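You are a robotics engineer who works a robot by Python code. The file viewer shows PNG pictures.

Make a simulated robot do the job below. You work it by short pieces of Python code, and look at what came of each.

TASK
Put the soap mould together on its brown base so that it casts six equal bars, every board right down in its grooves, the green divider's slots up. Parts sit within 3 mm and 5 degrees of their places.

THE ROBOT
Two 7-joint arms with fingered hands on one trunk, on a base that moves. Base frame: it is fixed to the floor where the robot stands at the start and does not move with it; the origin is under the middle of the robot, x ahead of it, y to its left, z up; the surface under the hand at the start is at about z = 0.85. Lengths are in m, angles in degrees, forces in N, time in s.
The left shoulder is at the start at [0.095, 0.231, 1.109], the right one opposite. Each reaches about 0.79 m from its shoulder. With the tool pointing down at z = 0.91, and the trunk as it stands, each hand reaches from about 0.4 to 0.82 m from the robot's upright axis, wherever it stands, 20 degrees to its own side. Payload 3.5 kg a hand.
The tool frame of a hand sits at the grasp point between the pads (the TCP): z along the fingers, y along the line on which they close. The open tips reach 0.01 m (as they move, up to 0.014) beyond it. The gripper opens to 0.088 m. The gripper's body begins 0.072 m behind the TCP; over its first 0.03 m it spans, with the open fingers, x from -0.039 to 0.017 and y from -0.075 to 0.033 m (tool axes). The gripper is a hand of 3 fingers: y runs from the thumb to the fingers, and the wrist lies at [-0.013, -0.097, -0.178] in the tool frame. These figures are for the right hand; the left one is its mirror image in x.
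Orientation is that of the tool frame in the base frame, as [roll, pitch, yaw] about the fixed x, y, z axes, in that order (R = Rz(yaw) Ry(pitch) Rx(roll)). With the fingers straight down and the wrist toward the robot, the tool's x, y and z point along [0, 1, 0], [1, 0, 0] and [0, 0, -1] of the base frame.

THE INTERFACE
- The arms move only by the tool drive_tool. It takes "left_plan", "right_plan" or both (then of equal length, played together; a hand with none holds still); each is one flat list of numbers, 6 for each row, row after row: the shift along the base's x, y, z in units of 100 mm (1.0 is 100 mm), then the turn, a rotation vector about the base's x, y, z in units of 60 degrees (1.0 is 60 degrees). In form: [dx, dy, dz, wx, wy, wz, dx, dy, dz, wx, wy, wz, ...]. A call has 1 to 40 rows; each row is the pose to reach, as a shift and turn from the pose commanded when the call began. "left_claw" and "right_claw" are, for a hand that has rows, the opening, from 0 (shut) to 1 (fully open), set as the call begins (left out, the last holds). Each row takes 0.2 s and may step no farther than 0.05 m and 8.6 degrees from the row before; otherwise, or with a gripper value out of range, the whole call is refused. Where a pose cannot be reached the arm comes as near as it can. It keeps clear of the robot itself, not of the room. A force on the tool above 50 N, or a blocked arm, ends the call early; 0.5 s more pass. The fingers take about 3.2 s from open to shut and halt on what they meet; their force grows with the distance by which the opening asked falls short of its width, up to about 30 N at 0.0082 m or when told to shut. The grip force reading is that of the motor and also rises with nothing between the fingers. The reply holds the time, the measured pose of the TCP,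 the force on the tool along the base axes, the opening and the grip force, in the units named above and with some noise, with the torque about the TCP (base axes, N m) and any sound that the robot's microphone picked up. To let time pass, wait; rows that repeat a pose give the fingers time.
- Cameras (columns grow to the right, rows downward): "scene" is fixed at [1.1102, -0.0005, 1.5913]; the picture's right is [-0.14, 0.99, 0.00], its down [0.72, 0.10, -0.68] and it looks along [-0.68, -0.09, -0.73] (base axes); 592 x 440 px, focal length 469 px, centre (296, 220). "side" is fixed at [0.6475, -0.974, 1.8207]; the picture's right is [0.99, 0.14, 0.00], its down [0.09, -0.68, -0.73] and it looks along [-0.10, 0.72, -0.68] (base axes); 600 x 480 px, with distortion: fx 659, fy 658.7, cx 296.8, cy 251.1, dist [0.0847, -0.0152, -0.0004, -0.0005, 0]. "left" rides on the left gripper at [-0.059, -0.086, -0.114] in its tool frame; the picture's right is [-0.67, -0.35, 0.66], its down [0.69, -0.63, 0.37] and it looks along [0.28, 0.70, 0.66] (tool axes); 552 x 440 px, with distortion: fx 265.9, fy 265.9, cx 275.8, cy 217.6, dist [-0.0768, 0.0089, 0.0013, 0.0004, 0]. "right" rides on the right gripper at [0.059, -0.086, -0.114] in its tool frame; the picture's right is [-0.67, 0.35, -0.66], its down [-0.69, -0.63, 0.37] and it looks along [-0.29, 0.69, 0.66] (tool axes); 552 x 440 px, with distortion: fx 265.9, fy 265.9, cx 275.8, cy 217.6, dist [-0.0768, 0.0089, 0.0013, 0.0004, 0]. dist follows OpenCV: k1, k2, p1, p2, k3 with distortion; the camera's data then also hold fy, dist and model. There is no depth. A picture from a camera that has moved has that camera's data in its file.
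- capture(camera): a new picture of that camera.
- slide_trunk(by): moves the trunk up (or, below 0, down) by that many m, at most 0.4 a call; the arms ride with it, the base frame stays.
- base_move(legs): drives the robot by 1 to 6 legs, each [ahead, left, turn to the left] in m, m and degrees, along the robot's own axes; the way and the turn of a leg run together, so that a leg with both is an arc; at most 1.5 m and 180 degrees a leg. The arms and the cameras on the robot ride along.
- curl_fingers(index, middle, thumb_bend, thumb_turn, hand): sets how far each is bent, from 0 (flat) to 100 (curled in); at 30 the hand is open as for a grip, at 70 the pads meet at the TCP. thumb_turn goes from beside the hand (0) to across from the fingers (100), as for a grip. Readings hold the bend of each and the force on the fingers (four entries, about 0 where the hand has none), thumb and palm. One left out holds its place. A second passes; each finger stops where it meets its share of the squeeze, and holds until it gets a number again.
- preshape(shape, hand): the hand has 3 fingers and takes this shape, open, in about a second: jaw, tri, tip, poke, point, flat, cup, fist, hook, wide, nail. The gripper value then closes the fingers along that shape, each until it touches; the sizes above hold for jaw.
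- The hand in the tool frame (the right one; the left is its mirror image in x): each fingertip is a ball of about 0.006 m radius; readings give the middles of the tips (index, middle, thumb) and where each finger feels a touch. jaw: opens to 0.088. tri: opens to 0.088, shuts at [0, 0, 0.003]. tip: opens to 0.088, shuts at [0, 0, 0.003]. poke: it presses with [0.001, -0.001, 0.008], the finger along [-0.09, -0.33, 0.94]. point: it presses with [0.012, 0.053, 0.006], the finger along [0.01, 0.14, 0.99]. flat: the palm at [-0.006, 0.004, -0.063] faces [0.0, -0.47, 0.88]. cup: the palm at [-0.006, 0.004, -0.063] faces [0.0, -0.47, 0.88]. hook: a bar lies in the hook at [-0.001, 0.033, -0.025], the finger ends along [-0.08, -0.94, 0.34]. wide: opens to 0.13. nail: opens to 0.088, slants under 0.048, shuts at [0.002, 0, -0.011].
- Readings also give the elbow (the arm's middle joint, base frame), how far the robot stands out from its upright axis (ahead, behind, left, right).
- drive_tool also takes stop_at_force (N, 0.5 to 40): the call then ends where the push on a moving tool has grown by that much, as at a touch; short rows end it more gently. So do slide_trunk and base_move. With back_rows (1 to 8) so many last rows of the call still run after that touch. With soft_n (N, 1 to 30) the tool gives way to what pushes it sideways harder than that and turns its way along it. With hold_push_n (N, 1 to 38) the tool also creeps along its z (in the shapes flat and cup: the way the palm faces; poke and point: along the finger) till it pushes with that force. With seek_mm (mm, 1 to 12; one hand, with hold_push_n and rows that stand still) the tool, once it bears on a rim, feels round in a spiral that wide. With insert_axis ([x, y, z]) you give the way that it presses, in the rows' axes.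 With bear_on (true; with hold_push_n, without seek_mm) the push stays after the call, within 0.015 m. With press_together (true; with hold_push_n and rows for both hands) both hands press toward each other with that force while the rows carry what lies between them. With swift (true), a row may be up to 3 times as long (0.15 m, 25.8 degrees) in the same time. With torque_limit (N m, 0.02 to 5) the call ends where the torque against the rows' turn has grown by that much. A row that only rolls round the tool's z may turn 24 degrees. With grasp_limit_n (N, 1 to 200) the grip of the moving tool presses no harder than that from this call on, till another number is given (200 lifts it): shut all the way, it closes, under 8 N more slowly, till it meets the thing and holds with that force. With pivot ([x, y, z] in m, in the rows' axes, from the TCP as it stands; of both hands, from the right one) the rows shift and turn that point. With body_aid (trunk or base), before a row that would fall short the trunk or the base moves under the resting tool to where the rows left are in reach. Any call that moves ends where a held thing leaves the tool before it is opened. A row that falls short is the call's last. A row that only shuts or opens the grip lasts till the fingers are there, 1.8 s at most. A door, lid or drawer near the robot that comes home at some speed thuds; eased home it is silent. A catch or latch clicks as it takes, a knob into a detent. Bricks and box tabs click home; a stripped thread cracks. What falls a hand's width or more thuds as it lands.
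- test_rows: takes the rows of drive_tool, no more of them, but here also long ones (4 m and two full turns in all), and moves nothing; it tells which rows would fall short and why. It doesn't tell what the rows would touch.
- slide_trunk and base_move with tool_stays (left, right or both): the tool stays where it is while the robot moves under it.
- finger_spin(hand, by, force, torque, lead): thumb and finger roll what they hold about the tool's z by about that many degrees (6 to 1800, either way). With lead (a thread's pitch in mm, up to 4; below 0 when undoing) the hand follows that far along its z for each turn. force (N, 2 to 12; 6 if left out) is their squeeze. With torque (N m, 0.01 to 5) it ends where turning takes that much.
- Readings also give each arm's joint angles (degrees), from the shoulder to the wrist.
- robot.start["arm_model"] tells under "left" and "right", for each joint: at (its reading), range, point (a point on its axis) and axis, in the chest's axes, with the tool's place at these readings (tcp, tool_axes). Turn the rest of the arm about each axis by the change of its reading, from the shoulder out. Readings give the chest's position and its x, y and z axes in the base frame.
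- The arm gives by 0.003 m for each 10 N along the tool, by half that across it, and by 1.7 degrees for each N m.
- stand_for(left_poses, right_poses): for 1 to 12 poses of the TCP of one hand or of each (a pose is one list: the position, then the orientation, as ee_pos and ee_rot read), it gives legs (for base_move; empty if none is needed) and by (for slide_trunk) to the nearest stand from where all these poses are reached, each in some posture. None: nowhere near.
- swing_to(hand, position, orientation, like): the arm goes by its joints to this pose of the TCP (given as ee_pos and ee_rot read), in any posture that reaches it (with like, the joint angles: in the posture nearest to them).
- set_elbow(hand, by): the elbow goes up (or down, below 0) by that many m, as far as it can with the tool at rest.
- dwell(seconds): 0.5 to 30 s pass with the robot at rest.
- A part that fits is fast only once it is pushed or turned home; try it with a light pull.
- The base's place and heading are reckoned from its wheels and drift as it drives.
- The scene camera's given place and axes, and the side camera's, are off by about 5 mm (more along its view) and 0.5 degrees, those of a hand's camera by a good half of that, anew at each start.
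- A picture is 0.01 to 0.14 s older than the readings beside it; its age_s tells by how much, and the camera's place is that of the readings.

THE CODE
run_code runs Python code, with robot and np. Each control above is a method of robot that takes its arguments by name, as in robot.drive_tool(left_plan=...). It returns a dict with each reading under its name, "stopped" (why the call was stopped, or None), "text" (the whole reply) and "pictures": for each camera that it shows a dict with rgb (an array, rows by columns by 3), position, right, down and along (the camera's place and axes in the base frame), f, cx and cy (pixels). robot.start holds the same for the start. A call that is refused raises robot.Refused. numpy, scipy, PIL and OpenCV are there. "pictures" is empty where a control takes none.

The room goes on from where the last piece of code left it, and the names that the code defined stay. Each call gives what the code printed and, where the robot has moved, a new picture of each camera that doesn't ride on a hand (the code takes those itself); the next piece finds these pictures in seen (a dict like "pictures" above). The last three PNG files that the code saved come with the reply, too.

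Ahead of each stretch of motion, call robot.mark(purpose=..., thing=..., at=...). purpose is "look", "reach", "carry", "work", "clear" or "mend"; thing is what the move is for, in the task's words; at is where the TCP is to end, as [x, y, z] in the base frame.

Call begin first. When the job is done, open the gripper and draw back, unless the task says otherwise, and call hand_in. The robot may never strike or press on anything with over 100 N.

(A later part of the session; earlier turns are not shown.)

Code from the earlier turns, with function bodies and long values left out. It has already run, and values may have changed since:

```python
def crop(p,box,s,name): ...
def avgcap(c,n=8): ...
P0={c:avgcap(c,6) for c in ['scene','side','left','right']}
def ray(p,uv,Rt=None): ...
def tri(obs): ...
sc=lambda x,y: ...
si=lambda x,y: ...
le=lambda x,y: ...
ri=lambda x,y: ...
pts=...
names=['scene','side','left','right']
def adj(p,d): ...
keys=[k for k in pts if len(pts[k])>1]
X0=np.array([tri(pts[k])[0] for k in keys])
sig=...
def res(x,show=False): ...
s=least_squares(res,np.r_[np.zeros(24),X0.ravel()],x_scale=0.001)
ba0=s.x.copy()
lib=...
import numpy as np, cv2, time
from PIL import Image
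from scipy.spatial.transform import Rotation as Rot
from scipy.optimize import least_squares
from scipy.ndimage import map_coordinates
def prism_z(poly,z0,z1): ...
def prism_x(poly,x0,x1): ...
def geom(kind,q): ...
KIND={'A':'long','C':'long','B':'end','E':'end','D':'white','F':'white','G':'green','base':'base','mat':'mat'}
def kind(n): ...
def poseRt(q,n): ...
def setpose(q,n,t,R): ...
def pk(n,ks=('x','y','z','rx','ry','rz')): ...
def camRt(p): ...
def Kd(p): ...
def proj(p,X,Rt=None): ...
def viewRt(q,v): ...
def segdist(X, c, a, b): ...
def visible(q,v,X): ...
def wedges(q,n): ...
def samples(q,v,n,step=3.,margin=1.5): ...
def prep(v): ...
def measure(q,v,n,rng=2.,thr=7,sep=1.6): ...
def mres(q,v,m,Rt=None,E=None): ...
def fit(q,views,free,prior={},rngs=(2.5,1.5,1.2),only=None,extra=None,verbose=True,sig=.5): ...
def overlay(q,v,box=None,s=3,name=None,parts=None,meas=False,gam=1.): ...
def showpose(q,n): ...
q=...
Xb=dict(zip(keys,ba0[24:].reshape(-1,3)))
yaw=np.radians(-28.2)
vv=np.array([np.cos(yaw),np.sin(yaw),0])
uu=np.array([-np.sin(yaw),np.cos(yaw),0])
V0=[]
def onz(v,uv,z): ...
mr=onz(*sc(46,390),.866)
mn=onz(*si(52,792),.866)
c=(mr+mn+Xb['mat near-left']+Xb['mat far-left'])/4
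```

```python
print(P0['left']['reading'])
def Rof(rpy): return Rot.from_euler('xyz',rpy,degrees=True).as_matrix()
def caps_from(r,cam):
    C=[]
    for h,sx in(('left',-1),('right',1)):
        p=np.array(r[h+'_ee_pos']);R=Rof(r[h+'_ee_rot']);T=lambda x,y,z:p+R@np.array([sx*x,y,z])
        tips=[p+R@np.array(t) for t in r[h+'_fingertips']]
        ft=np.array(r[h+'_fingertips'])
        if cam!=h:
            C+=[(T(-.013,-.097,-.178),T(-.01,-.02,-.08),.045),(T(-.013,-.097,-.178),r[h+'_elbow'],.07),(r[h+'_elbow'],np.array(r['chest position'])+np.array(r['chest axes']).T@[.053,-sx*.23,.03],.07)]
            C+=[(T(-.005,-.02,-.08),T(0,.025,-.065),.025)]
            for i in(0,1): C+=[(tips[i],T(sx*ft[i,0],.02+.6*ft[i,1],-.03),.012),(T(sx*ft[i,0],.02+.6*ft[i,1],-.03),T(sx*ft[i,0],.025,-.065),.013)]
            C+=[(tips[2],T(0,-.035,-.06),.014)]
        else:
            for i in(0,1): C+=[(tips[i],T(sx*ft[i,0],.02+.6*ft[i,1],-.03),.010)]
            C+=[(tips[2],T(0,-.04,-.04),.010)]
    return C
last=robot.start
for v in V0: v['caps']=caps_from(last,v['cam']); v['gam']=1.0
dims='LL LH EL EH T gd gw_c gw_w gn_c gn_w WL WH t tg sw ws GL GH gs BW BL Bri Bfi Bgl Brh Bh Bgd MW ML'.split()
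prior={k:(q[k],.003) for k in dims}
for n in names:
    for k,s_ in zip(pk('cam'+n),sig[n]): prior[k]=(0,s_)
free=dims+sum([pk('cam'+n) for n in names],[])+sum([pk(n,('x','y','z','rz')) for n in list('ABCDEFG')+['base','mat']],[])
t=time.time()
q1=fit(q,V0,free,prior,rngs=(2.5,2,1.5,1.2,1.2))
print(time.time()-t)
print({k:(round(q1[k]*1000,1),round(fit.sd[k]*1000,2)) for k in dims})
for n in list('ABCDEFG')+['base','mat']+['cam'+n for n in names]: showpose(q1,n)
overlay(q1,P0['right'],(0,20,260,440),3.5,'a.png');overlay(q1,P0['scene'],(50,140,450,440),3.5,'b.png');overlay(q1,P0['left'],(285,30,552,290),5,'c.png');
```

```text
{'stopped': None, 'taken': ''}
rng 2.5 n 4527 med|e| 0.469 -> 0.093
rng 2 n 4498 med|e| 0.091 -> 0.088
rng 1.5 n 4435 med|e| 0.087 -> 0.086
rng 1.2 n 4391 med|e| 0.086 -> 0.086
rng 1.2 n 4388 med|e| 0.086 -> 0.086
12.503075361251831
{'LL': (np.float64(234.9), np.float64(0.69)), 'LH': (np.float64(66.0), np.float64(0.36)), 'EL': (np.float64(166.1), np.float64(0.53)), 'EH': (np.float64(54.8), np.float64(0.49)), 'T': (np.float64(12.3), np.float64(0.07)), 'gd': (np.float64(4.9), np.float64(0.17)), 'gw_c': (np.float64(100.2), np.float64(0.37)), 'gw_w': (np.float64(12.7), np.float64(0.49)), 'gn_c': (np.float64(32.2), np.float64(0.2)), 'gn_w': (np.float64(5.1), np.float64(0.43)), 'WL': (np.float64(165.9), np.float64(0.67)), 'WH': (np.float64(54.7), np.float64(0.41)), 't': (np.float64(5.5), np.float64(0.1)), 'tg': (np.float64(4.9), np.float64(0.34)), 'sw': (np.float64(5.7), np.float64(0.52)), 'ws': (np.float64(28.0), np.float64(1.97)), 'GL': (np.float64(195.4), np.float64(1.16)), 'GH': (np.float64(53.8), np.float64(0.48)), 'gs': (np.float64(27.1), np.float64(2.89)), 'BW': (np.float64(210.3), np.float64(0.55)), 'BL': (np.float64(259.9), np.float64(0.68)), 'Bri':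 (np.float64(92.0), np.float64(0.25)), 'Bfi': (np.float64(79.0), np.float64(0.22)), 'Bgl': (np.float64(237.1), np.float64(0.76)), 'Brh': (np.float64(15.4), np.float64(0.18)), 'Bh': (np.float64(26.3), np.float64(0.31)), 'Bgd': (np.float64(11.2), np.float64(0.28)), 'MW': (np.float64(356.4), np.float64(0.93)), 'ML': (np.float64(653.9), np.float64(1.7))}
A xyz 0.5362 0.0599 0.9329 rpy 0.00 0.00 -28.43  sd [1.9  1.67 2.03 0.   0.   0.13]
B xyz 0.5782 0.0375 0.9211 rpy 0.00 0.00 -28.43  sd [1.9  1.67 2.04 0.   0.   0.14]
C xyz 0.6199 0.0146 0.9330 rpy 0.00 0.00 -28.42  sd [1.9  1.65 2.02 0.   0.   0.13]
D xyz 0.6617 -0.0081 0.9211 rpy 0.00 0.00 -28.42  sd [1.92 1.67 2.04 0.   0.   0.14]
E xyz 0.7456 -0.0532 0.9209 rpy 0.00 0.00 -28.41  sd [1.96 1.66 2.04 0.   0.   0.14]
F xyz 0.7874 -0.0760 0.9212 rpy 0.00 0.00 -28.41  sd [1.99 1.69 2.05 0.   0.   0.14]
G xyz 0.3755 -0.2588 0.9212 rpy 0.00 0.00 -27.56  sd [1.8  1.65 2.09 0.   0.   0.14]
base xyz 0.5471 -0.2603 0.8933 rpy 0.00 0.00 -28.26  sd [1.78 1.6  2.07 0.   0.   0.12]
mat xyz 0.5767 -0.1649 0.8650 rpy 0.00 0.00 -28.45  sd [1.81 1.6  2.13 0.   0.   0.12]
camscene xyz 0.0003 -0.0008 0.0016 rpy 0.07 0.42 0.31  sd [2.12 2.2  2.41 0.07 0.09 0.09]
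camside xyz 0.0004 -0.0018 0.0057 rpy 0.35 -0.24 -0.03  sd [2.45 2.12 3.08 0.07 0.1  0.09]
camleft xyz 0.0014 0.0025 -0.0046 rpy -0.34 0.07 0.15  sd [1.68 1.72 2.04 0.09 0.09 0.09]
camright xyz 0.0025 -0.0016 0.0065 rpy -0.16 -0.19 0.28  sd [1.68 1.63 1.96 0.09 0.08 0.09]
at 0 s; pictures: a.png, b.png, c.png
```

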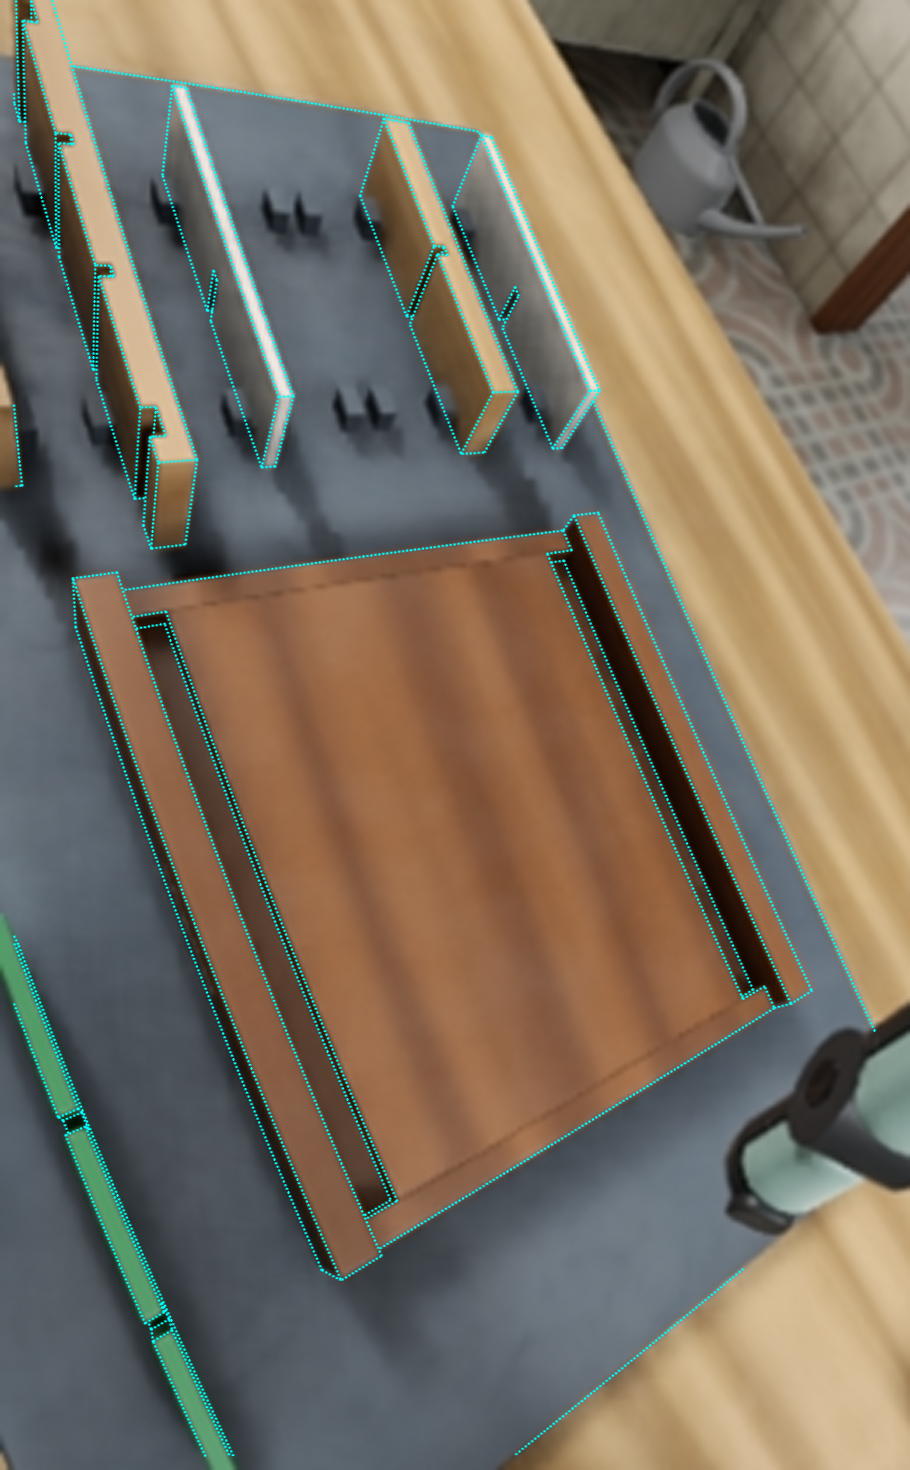

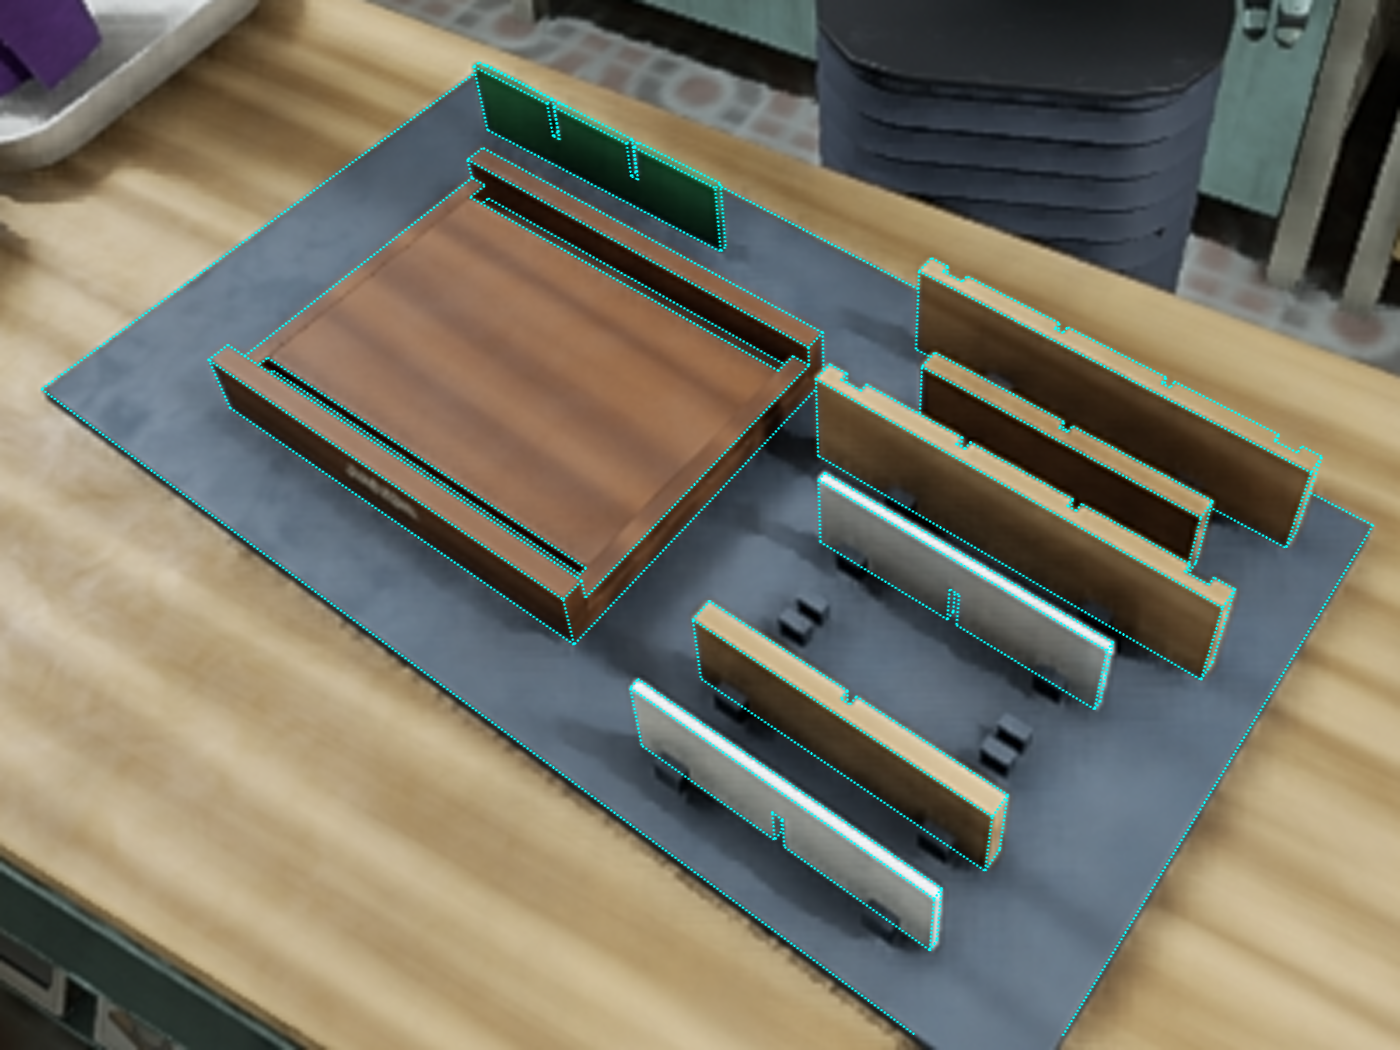

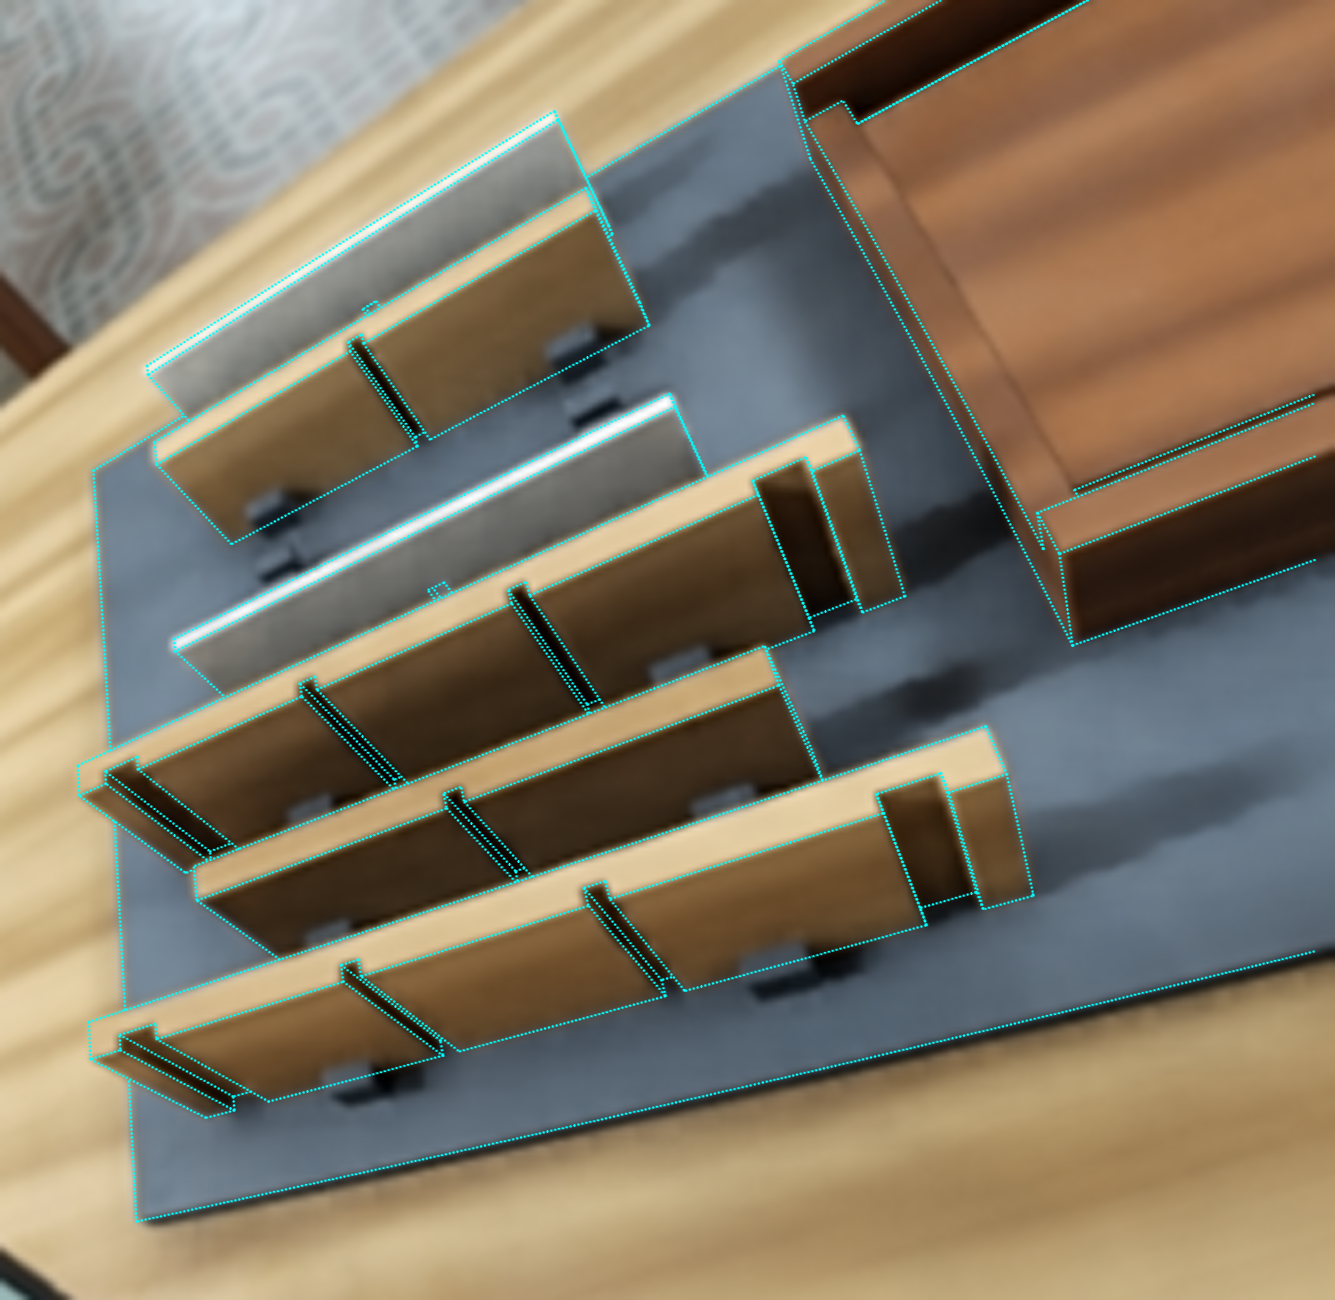

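```python
for g in (1.6,2.2):
    for v in V0: v['gam']=g; v.pop('spl',None)
    q2=fit(q1,V0,free,prior,rngs=(1.5,1.2))
    print(g,{k:float(round(q2[k]*1000,1)) for k in dims})
    for n in list('ABG')+['base','mat']+['cam'+n for n in names]: showpose(q2,n)
kin=r'''
AM=robot.start['arm_model']
def rv(a,th):
    K=np.array([[0,-a[2],a[1]],[a[2],0,-a[0]],[-a[1],a[0],0]]);return np.eye(3)+np.sin(th)*K+(1-np.cos(th))*K@K
def fk(h,j,chest=None,full=False):
    m=AM[h];cp,ca=chest if chest else (robot.start['chest position'],robot.start['chest axes'])
    R=np.array(ca).T;t=np.array(cp,float);Ps=[];As=[]
    for i in range(7):
        a=np.array(m['axis'][i]);a=a/np.linalg.norm(a);p=np.array(m['point'][i])
        Ps.append(R@p+t);As.append(R@a)
        Ri=rv(a,np.radians(j[i]-m['at'][i]));t=t+R@(p-Ri@p);R=R@Ri
    pos=R@np.array(m['tcp'])+t;Rt=R@np.array(m['tool_axes']).T
    return (pos,Rt,np.array(Ps),np.array(As)) if full else (pos,Rt)
def Rhead(hd):
    return Rot.from_euler('xyz',[180,0,90+hd],degrees=True).as_matrix()
def ik(h,pos,R,j0,chest=None,it=80,marg=2,center=0.):
    j=np.array(j0,float);rg=np.array(AM[h]['range']);lo,hi=rg[:,0]+marg,rg[:,1]-marg;j=np.clip(j,lo,hi)
    for k in range(it):
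        p,Rt,Ps,As=fk(h,j,chest,True)
        e=np.r_[pos-p,.25*Rot.from_matrix(R@Rt.T).as_rotvec()]
        if np.linalg.norm(e)<2e-4: break
        J=np.r_[np.cross(As,p-Ps).T,.25*As.T];act=np.ones(7)
        for _ in range(3):
            Jm=J*act;d=np.degrees(Jm.T@np.linalg.solve(Jm@Jm.T+2e-4*np.eye(6),e))
            bad=((j<=lo+1e-6)&(d<0))|((j>=hi-1e-6)&(d>0))
            if not bad.any(): break
            act[bad]=0
        d*=min(1,15/max(np.abs(d).max(),1e-9));j=np.clip(j+d,lo,hi)
    return j,np.linalg.norm(e)
'''
open('kin.py','w').write(kin);exec(kin)
for h in('left','right'): print(fk(h,robot.start[h+'_joint angles']))
```

```text
rng 1.5 n 4160 med|e| 0.115 -> 0.072
rng 1.2 n 4318 med|e| 0.073 -> 0.072
1.6 {'LL': 235.2, 'LH': 66.4, 'EL': 166.3, 'EH': 55.6, 'T': 11.9, 'gd': 5.0, 'gw_c': 100.2, 'gw_w': 13.4, 'gn_c': 32.2, 'gn_w': 5.8, 'WL': 165.9, 'WH': 54.6, 't': 5.1, 'tg': 4.7, 'sw': 6.0, 'ws': 28.0, 'GL': 196.4, 'GH': 54.5, 'gs': 27.0, 'BW': 210.0, 'BL': 259.6, 'Bri': 92.2, 'Bfi': 78.7, 'Bgl': 237.6, 'Brh': 15.3, 'Bh': 27.2, 'Bgd': 12.3, 'MW': 356.1, 'ML': 653.7}
A xyz 0.5362 0.0599 0.9328 rpy 0.00 0.00 -28.44  sd [1.9  1.67 2.03 0.   0.   0.13]
B xyz 0.5781 0.0374 0.9210 rpy 0.00 0.00 -28.44  sd [1.9  1.67 2.04 0.   0.   0.14]
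G xyz 0.3754 -0.2588 0.9210 rpy 0.00 0.00 -27.56  sd [1.8  1.66 2.09 0.   0.   0.14]
base xyz 0.5472 -0.2605 0.8933 rpy 0.00 0.00 -28.25  sd [1.79 1.6  2.08 0.   0.   0.12]
mat xyz 0.5767 -0.1651 0.8652 rpy 0.00 0.00 -28.45  sd [1.82 1.6  2.13 0.   0.   0.12]
camscene xyz 0.0003 -0.0010 0.0019 rpy 0.06 0.41 0.31  sd [2.12 2.21 2.41 0.07 0.09 0.09]
camside xyz 0.0007 -0.0023 0.0058 rpy 0.32 -0.26 -0.06  sd [2.46 2.14 3.09 0.07 0.1  0.09]
camleft xyz 0.0015 0.0024 -0.0045 rpy -0.32 0.08 0.17  sd [1.69 1.72 2.05 0.09 0.09 0.09]
camright xyz 0.0025 -0.0015 0.0067 rpy -0.17 -0.20 0.29  sd [1.69 1.63 1.96 0.09 0.08 0.09]
rng 1.5 n 3758 med|e| 0.183 -> 0.068
rng 1.2 n 3883 med|e| 0.068 -> 0.066
2.2 {'LL': 235.4, 'LH': 66.9, 'EL': 166.5, 'EH': 55.8, 'T': 11.6, 'gd': 5.0, 'gw_c': 100.2, 'gw_w': 13.8, 'gn_c': 32.2, 'gn_w': 6.4, 'WL': 166.0, 'WH': 54.4, 't': 4.9, 'tg': 4.5, 'sw': 6.1, 'ws': 27.8, 'GL': 197.1, 'GH': 54.7, 'gs': 27.0, 'BW': 209.7, 'BL': 259.4, 'Bri': 92.3, 'Bfi': 78.4, 'Bgl': 237.9, 'Brh': 15.5, 'Bh': 27.8, 'Bgd': 12.7, 'MW': 355.7, 'ML': 653.5}
A xyz 0.5363 0.0600 0.9329 rpy 0.00 0.00 -28.44  sd [1.91 1.68 2.04 0.   0.   0.13]
B xyz 0.5781 0.0374 0.9211 rpy 0.00 0.00 -28.45  sd [1.91 1.68 2.05 0.   0.   0.15]
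G xyz 0.3754 -0.2589 0.9209 rpy 0.00 0.00 -27.55  sd [1.81 1.67 2.11 0.   0.   0.14]
base xyz 0.5472 -0.2605 0.8932 rpy 0.00 0.00 -28.24  sd [1.79 1.61 2.08 0.   0.   0.12]
mat xyz 0.5767 -0.1651 0.8654 rpy 0.00 0.00 -28.44  sd [1.82 1.61 2.15 0.   0.   0.12]
camscene xyz 0.0007 -0.0009 0.0020 rpy 0.07 0.39 0.31  sd [2.13 2.23 2.42 0.08 0.1  0.1 ]
camside xyz 0.0004 -0.0024 0.0060 rpy 0.31 -0.25 -0.08  sd [2.48 2.18 3.1  0.07 0.1  0.09]
camleft xyz 0.0015 0.0024 -0.0044 rpy -0.32 0.09 0.18  sd [1.69 1.72 2.06 0.1  0.09 0.09]
camright xyz 0.0027 -0.0014 0.0068 rpy -0.17 -0.23 0.30  sd [1.69 1.64 1.97 0.09 0.09 0.09]
(array([0.4356, 0.1145, 1.1243]), array([[-0.0016,  1.    ,  0.0018],
       [ 1.    ,  0.0016, -0.0006],
       [-0.0006,  0.0018, -1.    ]]))
(array([ 0.4659, -0.3063,  1.1931]), array([[ 0.0016,  1.    ,  0.0025],
       [ 1.    , -0.0016,  0.0015],
       [ 0.0014,  0.0025, -1.    ]]))
at 0 s; pictures: none, as the robot has not moved
```

```python
for v in V0: v['gam']=2.0; v.pop('spl',None)
q=fit(q2,V0,free,prior,rngs=(1.2,),verbose=False)
Rb,tb=poseRt(q,'base')
spots={n:poseRt(q,n)[1]-[0,0,.014] for n in 'ABCDEFG'}
spots.update(far=tb+Rb@[.0853,0,.042],near=tb+Rb@[-.0853,0,.042],endL=tb+Rb@[0,.1,.042],endR=tb+Rb@[0,-.1,.042],mid=tb+Rb@[0,0,.042])
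rng=np.random.default_rng(0)
def sols(h,pos,hd,n=14,chest=None):
    rg=np.array(AM[h]['range']);out=[]
    w=pos+Rhead(hd)@[0,-.097,-.178]
    for i in range(n):
        j0=np.r_[np.array(AM[h]['at'][:4])+rng.normal(0,30,4)-[30,10,0,20],rng.uniform(rg[4:,0],rg[4:,1])]
        j,e=ik(h,pos,Rhead(hd),j0,chest,it=40)
        if e<5e-4: out.append(j)
    return out
t=time.time()
hds=[-208,-163,-118,-73,-28,17,62,107,152]
for h in('right','left'):
    sh=np.array([.095,.231 if h=='left' else -.231,1.109])
    for n,p in spots.items():
        s=''
        for hd in [-118,-28,62,152]:
            w=p+Rhead(hd)@[-.013 if h=='right' else .013,-.097,-.178];d=np.linalg.norm(w-sh)
            S=sols(h,p,hd) if d<.6 else []
            s+=' | %d d%.2f '%(hd,d)
            for sg in(1,-1):
                J=[j for j in S if j[5]*sg>0]
                if J: J=np.array(J); s+='%s[%d..%d]'%('+' if sg>0 else '-',J[:,6].min(),J[:,6].max())
        print(h,n,s)
print(time.time()-t)
```

```text
right A  | -118 d0.61  | -28 d0.48 +[-110..164]-[157..157] | 62 d0.45 +[94..167]-[-58..32] | 152 d0.59 -[-68..-68]
right B  | -118 d0.63  | -28 d0.50 +[-139..-100]-[118..145] | 62 d0.48 +[89..158]-[-53..21] | 152 d0.62 
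right C  | -118 d0.65  | -28 d0.52 +[-143..-112]-[132..133] | 62 d0.51 +[105..151]-[-58..12] | 152 d0.65 
right D  | -118 d0.68  | -28 d0.54 +[-122..-104]-[119..121] | 62 d0.55 +[103..134]-[-54..-1] | 152 d0.69 
right E  | -118 d0.74  | -28 d0.60  | 62 d0.62  | 152 d0.76 
right F  | -118 d0.77  | -28 d0.63  | 62 d0.66  | 152 d0.79 
right G  | -118 d0.32 +[-54..-24]-[-105..-105] | -28 d0.19  | 62 d0.27 +[141..142]-[-101..13] | 152 d0.38 +[26..38]
right far  | -118 d0.56 +[-156..-88]-[-168..-148] | -28 d0.44 +[146..146]-[98..104] | 62 d0.52 +[12..106]-[-68..-26] | 152 d0.63 
right near  | -118 d0.42 +[-61..-58]-[-167..-130] | -28 d0.29 +[-115..-71]-[60..160] | 62 d0.35 +[125..143]-[-3..5] | 152 d0.47 +[25..28]-[-111..-111]
right endL  | -118 d0.55 +[-87..-75]-[-140..169] | -28 d0.42 +[-157..170]-[125..128] | 62 d0.47 +[18..136]-[-49..3] | 152 d0.59 +[-27..-26]-[-75..-64]
right endR  | -118 d0.44 +[-85..164]-[-154..121] | -28 d0.32 +[-132..-100]-[17..116] | 62 d0.43 +[108..108]-[-53..13] | 152 d0.52 +[-10..-3]
right mid  | -118 d0.49 +[-86..-60]-[-169..146] | -28 d0.36 +[-165..119]-[44..125] | 62 d0.44 +[-10..122]-[-43..-1] | 152 d0.55 +[-72..0]
left A  | -118 d0.51 +[43..79]-[-96..-4] | -28 d0.38 +[-153..103]-[71..83] | 62 d0.46 +[-95..-68]-[-162..-152] | 152 d0.57 +[-47..-43]-[-115..-115]
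left B  | -118 d0.55 +[42..68]-[-87..-78] | -28 d0.43 +[-145..-102]-[61..82] | 62 d0.51 +[-126..-78]-[-164..170] | 152 d0.62 
left C  | -118 d0.60  | -28 d0.47 +[-151..135]-[27..62] | 62 d0.55 +[-100..-90]-[137..159] | 152 d0.66 
left D  | -118 d0.64  | -28 d0.52 +[-170..149]-[11..51] | 62 d0.60  | 152 d0.71 
left E  | -118 d0.74  | -28 d0.62  | 62 d0.70  | 152 d0.81 
left F  | -118 d0.78  | -28 d0.66  | 62 d0.74  | 152 d0.85 
left G  | -118 d0.53 +[96..119]-[-63..-7] | -28 d0.48 +[-159..-95]-[89..114] | 62 d0.61  | 152 d0.66 
left far  | -118 d0.74  | -28 d0.65  | 62 d0.77  | 152 d0.85 
left near  | -118 d0.57 +[79..94]-[-36..-23] | -28 d0.49 +[-157..-157]-[91..96] | 62 d0.62  | 152 d0.68 
left endL  | -118 d0.64  | -28 d0.54 +[-161..-144]-[46..58] | 62 d0.66  | 152 d0.74 
left endR  | -118 d0.68  | -28 d0.62  | 62 d0.75  | 152 d0.80 
left mid  | -118 d0.65  | -28 d0.57 +[-157..-148]-[48..68] | 62 d0.69  | 152 d0.76 
7.890009880065918
at 0 s; pictures: none, as the robot has not moved
```

```python
def rows_from(p0,R0,wps):
    # wps: list of (pos, heading) ; simple long rows for test_rows
    out=[]
    for p,hd in wps:
        out+=list((np.array(p)-p0)*10)+[0,0,hd/60]
    return [float(x) for x in out]
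up=np.array([0,0,.09])
pR=np.array(robot.start['right_ee_pos']);pL=np.array(robot.start['left_ee_pos'])
def tr(h,wps):
    try:
        r=robot.test_rows(**{h+'_plan':rows_from(pR if h=='right' else pL,None,wps)}); print(h,r['text'][:900],'\n')
    except robot.Refused as e: print('refused',e)
tr('right',[(spots['C']+up,-28),(spots['C'],-28),(spots['C']+up,-28),(spots['far']+up,-28),(spots['far'],-28)])
tr('right',[(spots['mid']+up,-28),(spots['endL']+up,17),(spots['endL']+up,62),(spots['endL'],62)])
tr('right',[(spots['F']+up,-28),(spots['F'],-28)])
tr('right',[(spots['E']+up,-28),(spots['E'],-28)])
tr('right',[(spots['mid']+up,-28),(spots['mid']+up,-118),(spots['near']+up,-208),(spots['near'],-208),(spots['near']+up,-208),(spots['G']+up,-208),(spots['G'],-208),(spots['mid']+up,-208),(spots['mid'],-208)])
tr('left',[(spots['A']+up,-100),(spots['A']+up,-208),(spots['A'],-208),(spots['A']+up,-208),(spots['A']/2+spots['near']/2+up,-118),(spots['near']+up,-28),(spots['near'],-28)])
tr('left',[(spots['G']+up,-28),(spots['G'],-28),(spots['mid']+up,-28),(spots['mid'],-28)])
ps=lambda n,hd:[float(x) for x in spots[n]]+[180,0,(90+hd+180)%360-180]
print(robot.stand_for(right_poses=[ps(n,-28) for n in 'ACEF']+[ps('far',-28),ps('near',152),ps('endL',62),ps('endR',-118),ps('G',152),ps('mid',152),ps('mid',-118)]))
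print(robot.stand_for(left_poses=[ps(n,-28) for n in 'ACEF']+[ps('far',-28),ps('near',152),ps('endL',62),ps('endR',-118),ps('G',-28),ps('mid',-28),ps('mid',-118)]))
# table edge, cloth
for uv in [(130,135),(300,193),(591,298)]: print(onz(P0['scene'],np.array(uv,float),.861))
for uv in [(352,134),(48,479)]: print(onz(P0['side'],np.array(uv,float),.861))
for uv in [(78,152),(45,168),(125,125),(40,185)]: print('cloth/tray',onz(P0['scene'],np.array(uv,float),.87))
```

```text
right every row is in reach
right fingertips at the last pose, as now bent (base frame): [[0.666, -0.319, 0.935], [0.66, -0.332, 0.934], [0.576, -0.277, 0.936]] 

right right hand would fall short: row 3, 4 (row 3: joint 7 at its end (1 is at the shoulder); short by 0.0 m and 32.0 degrees; another posture of the arm reaches the last pose; with body_aid the robot looks for a place from which the rows are in reach)
right fingertips at the last pose, as now bent (base frame): [[0.611, -0.126, 0.935], [0.624, -0.132, 0.934], [0.569, -0.216, 0.936]] 

right right hand would fall short: row 1, 2 (row 1: the arm is stretched; short by 0.05 m and 3.0 degrees; the last pose is in reach with the trunk moved by -0.1 m; with body_aid the robot looks for a place from which the rows are in reach)
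right fingertips at the last pose, as now bent (base frame): [[0.831, -0.094, 0.907], [0.825, -0.107, 0.906], [0.741, -0.052, 0.908]] 

right right hand would fall short: row 1, 2 (row 1: the arm is stretched; short by 0.013 m and 1.0 degrees; the last pose is in reach with the trunk moved by -0.05 m; with body_aid the robot looks for a place from which the rows are in reach)
right fingertips at the last pose, as now bent (base frame): [[0.789, -0.072, 0.907], [0.784, -0.084, 0.906], [0.7, -0.029, 0.908]] 

right every row is in reach
right fingertips at the last pose, as now bent (base frame): [[0.5, -0.242, 0.935], [0.505, -0.229, 0.934], [0.59, -0.284, 0.936]] 

left left hand would fall short: row 2, 3, 4, 5 (row 2: joint 5 at its end (1 is at the shoulder); short by 0.001 m and 73.0 degrees; another posture of the arm reaches the last pose; with body_aid the robot looks for a place from which the rows are in reach)
left fingertips at the last pose, as now bent (base frame): [[0.512, -0.249, 0.935], [0.519, -0.237, 0.934], [0.427, -0.198, 0.936]] 

left left hand would fall short: row 1, 3, 4 (row 1: the arm would meet the robot's body; short by 0.016 m and 1.0 degrees; no clear posture reaches the last pose from here; it does with the base 0.1 m ahead and 0.0 to the left; it does with the tool turned by [-7.0, -13.0, 0.0] degrees about the base axes; with body_aid the robot looks for a place from which the rows are in reach)
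left fingertips at the last pose, as now bent (base frame): [[0.587, -0.289, 0.935], [0.595, -0.277, 0.934], [0.502, -0.238, 0.936]] 

{'stopped': None, 'text': 'legs: [[0.075, 0.075, 0.0]]\nby: -0.1', 'legs': [[0.075, 0.075, 0.0]], 'by': -0.1, 'pictures': {}}
{'stopped': None, 'text': 'legs: [[0.0, -0.075, 0.0], [0.0, 0.0, -30.0]]\nby: -0.1', 'legs': [[0.0, -0.075, 0.0], [0.0, 0.0, -30.0]], 'by': -0.1, 'pictures': {}}
[ 0.1877 -0.546   0.861 ]
[ 0.3458 -0.0875  0.861 ]
[0.5556 0.4791 0.861 ]
[0.5779 0.53   0.861 ]
[ 0.1931 -0.5064  0.861 ]
cloth/tray [ 0.2809 -0.6396  0.87  ]
cloth/tray [ 0.3475 -0.69    0.87  ]
cloth/tray [ 0.1595 -0.5678  0.87  ]
cloth/tray [ 0.4045 -0.6725  0.87  ]
at 0 s; pictures: scene, side
```

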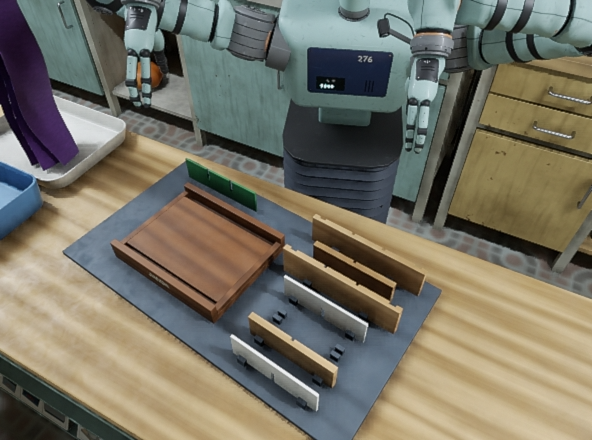

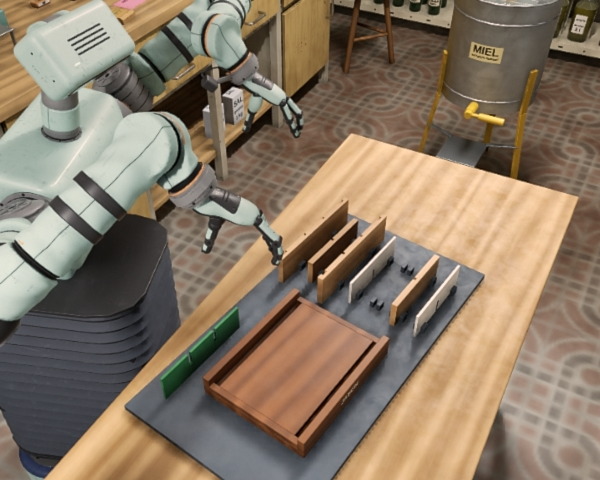

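```python
ps=lambda n,hd,dz=0:[float(x) for x in spots[n]+[0,0,dz]]+[180,0,(90+hd+180)%360-180]
S=[ps('A',-28),ps('far',-28),ps('C',-28),ps('near',152),ps('B',152),ps('endL',-118),ps('E',-28),ps('endR',-118),ps('G',152),ps('mid',152),ps('F',-28),ps('mid',-118)]
print(robot.stand_for(right_poses=S)['text'])
for s_ in S: print(np.round(s_,2),robot.stand_for(right_poses=[s_])['text'].replace('\n',' '))
tr('right',[(spots['mid']+up,-28),(spots['mid']+up,-118),(spots['near']+up,-208),(spots['B']+up,-208),(spots['B'],-208)])
tr('right',[(spots['F']+up,-28)])
crop(P0['side'],(150,150,320,290),7,'a.png');crop(P0['side'],(200,40,330,160),8,'b.png');crop(P0['scene'],(230,0,480,240),4,'c.png')
```

```text
legs: [[0.0, 0.0, 30.0]]
by: -0.1
[  0.54   0.06   0.92 180.     0.    62.  ] legs: [[0.0, 0.075, 0.0]] by: 0.0
[  0.62  -0.3    0.94 180.     0.    62.  ] legs: [] by: 0.0
[  0.62   0.01   0.92 180.     0.    62.  ] legs: [[0.0, 0.0, 15.0]] by: 0.0
[   0.47   -0.22    0.94  180.      0.   -118.  ] legs: [] by: 0.0
[   0.58    0.04    0.91  180.      0.   -118.  ] legs: [[0.075, 0.15, 0.0]] by: -0.1
[  0.59  -0.17   0.94 180.     0.   -28.  ] legs: [[0.075, 0.075, 0.0]] by: 0.0
[  0.75  -0.05   0.91 180.     0.    62.  ] legs: [[0.075, 0.075, 0.0]] by: -0.1
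[  0.5   -0.35   0.94 180.     0.   -28.  ] legs: [] by: 0.0
[   0.38   -0.26    0.91  180.      0.   -118.  ] legs: [] by: 0.0
[   0.55   -0.26    0.94  180.      0.   -118.  ] legs: [[0.0, 0.0, 15.0]] by: -0.1
[  0.79  -0.08   0.91 180.     0.    62.  ] legs: [[0.0, 0.0, 30.0]] by: -0.1
[  0.55  -0.26   0.94 180.     0.   -28.  ] legs: [] by: -0.1
right right hand would fall short: row 4, 5 (row 4: the arm is stretched; short by 0.05 m and 0.0 degrees; the last pose is in reach with the trunk moved by -0.1 m; with body_aid the robot looks for a place from which the rows are in reach)
right fingertips at the last pose, as now bent (base frame): [[0.531, 0.056, 0.907], [0.536, 0.069, 0.906], [0.62, 0.014, 0.908]] 

right right hand would fall short: row 1 (row 1: the arm is stretched; short by 0.05 m and 3.0 degrees; no clear posture reaches the last pose from here; it does with the base 0.1 m ahead and 0.0 to the left; with body_aid the robot looks for a place from which the rows are in reach)
right fingertips at the last pose, as now bent (base frame): [[0.831, -0.094, 0.997], [0.825, -0.107, 0.996], [0.741, -0.052, 0.998]]
at 0 s; pictures: scene, side, a.png, b.png, c.png
```

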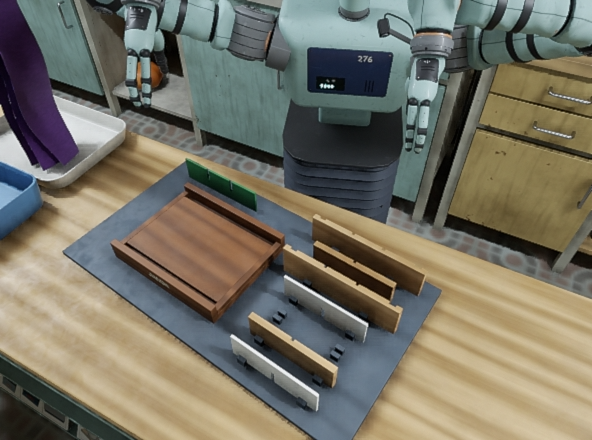

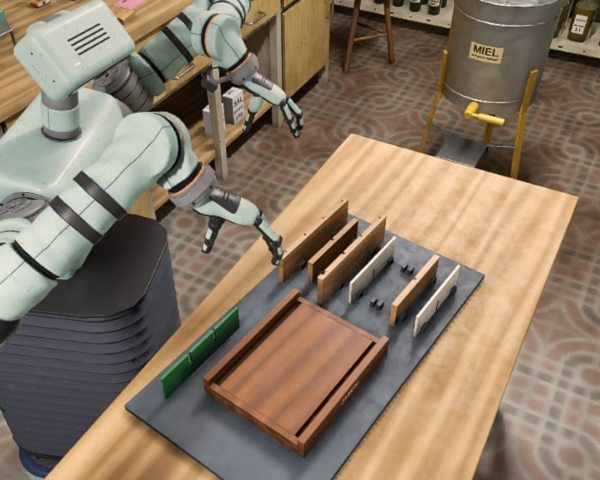

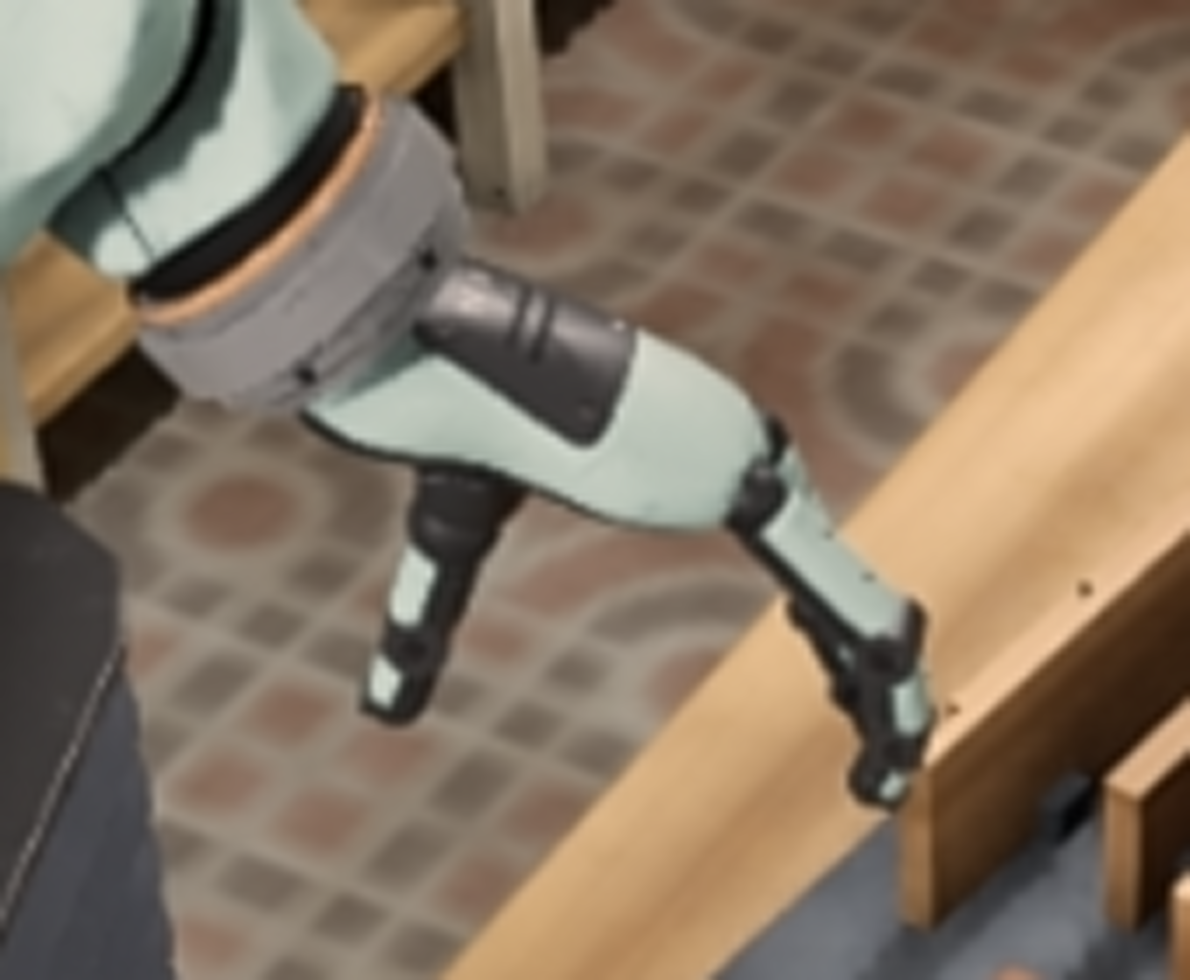

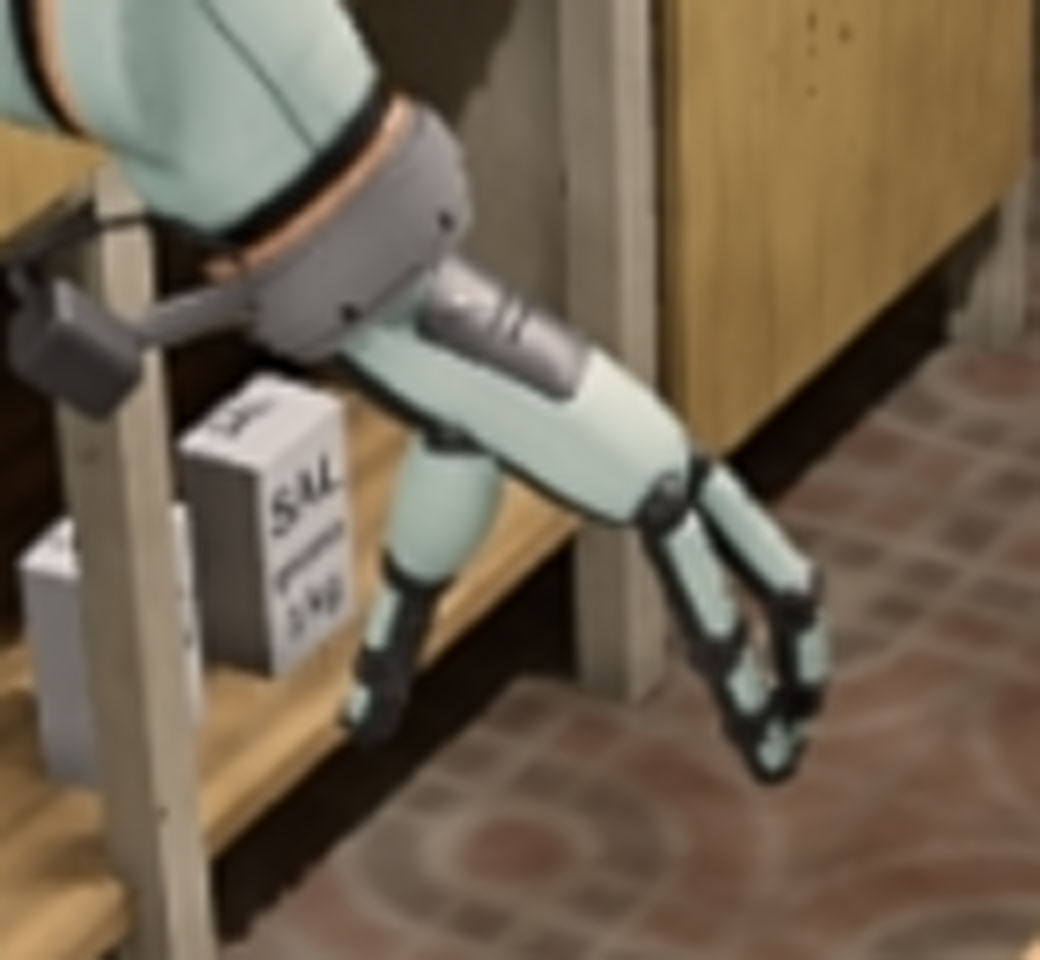

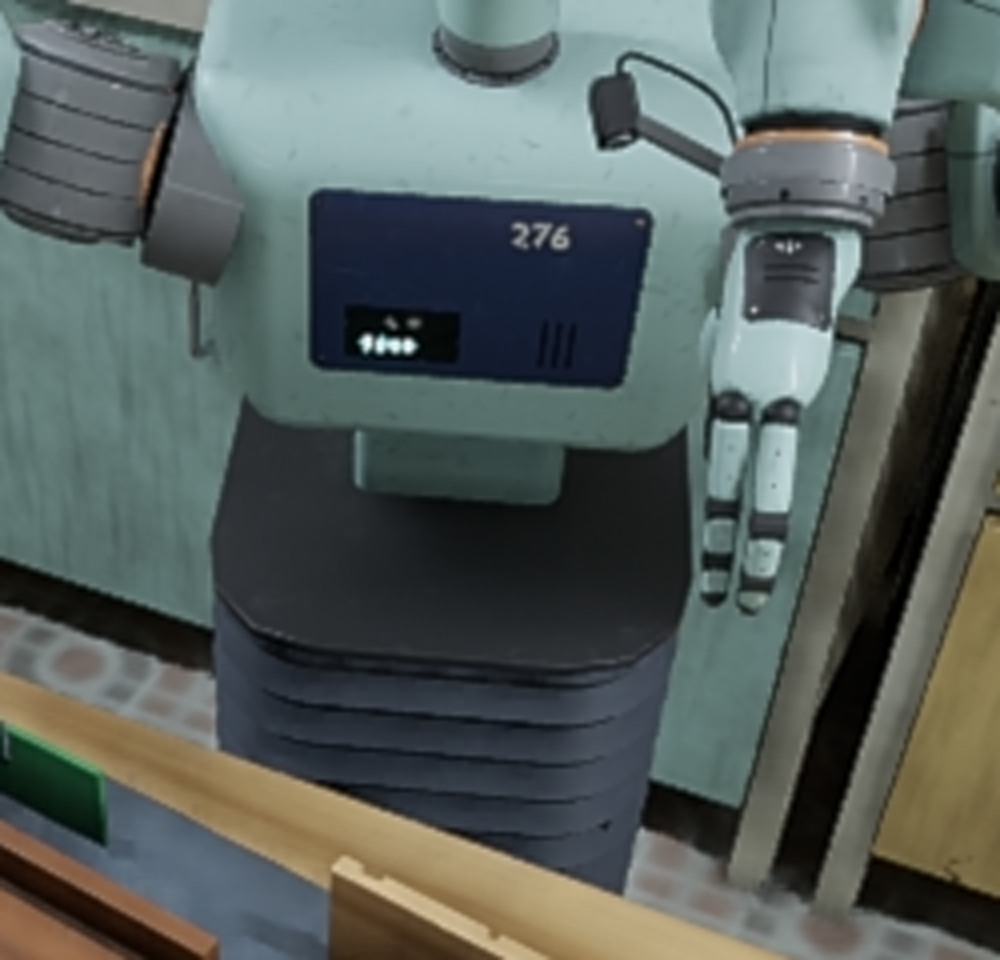

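```python
def chest_at(a):
    Rz=Rot.from_euler('z',a,degrees=True).as_matrix()
    return (Rz@robot.start['chest position'],(Rz@np.array(robot.start['chest axes']).T).T)
for a in(25,):
    ch=chest_at(a)
    for n,hd in [('A',-28),('far',-28),('C',-28),('near',152),('B',152),('endL',-118),('endL',62),('E',-28),('endR',-118),('G',152),('mid',152),('D',152),('F',-28),('mid',-118)]:
        S=[j for j in sols('right',spots[n],hd,n=40,chest=ch) if j[5]>0]
        if S:
            J=np.array(S);el=np.array([fk('right',j,ch,True)[2][3] for j in S])
            print(a,n,hd,len(S),J.min(0).round(),J.max(0).round(),'elbow z',el[:,2].min().round(2),el[:,2].max().round(2))
        else: print(a,n,hd,'none')
for z in(0.0,.1): print(onz(P0['left'],np.array([517.,412]),z),onz(P0['side'],np.array([30.,470]),z))
for uv in [(283,140),(288,152),(305,160),(385,166),(400,158)]: print(onz(P0['scene'],np.array(uv,float),.75))
crop(P0['left'],(352,290,552,440),5,'a.png');crop(P0['side'],(0,200,220,480),4,'b.png')
```

```text
25 A -28 10 [  52.  -18. -145.  112. -157.   63.  -95.] [148.  56.   5. 114.  49. 162. 137.] elbow z 0.87 1.32
25 far -28 10 [  20.   25. -145.  114. -148.   62. -126.] [151. 124.  46. 117.  96. 159. 113.] elbow z 0.87 1.24
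25 C -28 18 [  56.    0. -145.  102. -162.   65. -141.] [140.  64.   9. 104. 162. 162. 142.] elbow z 0.88 1.29
25 near 152 10 [  12.    6. -141.  106.  -83.  107. -120.] [141. 110. 106. 109. -10. 162.  32.] elbow z 1.11 1.19
25 B 152 12 [  74.   50. -129.   69. -120.   92.   33.] [118.  57. -41.  70. -40. 132.  47.] elbow z 1.03 1.2
25 endL -118 13 [  82.   -7. -145.   90. -152.  111. -170.] [134.  78.  66.  91.  17. 160. -51.] elbow z 0.98 1.26
25 endL 62 10 [ -13.  111. -101.  105.  -70.   36.   76.] [101. 145. -15. 110.  16.  48. 135.] elbow z 1.18 1.3
25 E -28 17 [  63.   13. -109.   77. -162.   81. -164.] [109.  65.  22.  78. 162. 130. 170.] elbow z 0.93 1.18
25 endR -118 9 [ -64.   11. -106.  109. -146.  130.  -75.] [107. 117.  66. 116.  22. 159. 148.] elbow z 0.9 1.21
25 G 152 15 [ -29.    4. -116.  125. -120.   80. -147.] [112. 135.  99. 129. -10. 162.  33.] elbow z 1.01 1.28
25 mid 152 12 [ -35.   94. -144.   78. -107.  107.  -10.] [133. 145.  -3.  86. -38. 140.  11.] elbow z 1.11 1.26
25 D 152 15 [  88.   19. -145.   31. -132.  124.  -44.] [109.  47. 122.  31.  21. 162.  10.] elbow z 1.08 1.14
25 F -28 16 [  68.    4. -145.   64. -162.   55. -157.] [122.  62.  57.  65. 162. 115. 170.] elbow z 0.99 1.21
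25 mid -118 12 [ -48.    2. -133.   98. -158.  102.  -81.] [131. 145.  56. 107.  12. 162. 160.] elbow z 0.93 1.28
[0.2127 0.1843 0.    ] [-0.2792 -0.0708  0.    ]
[0.2238 0.1737 0.1   ] [-0.2282 -0.1201  0.1   ]
[ 0.0134 -0.1772  0.75  ]
[ 0.0666 -0.155   0.75  ]
[ 0.0956 -0.1031  0.75  ]
[0.0929 0.1183 0.75  ]
[0.0527 0.1601 0.75  ]
at 0 s; pictures: a.png, b.png
```

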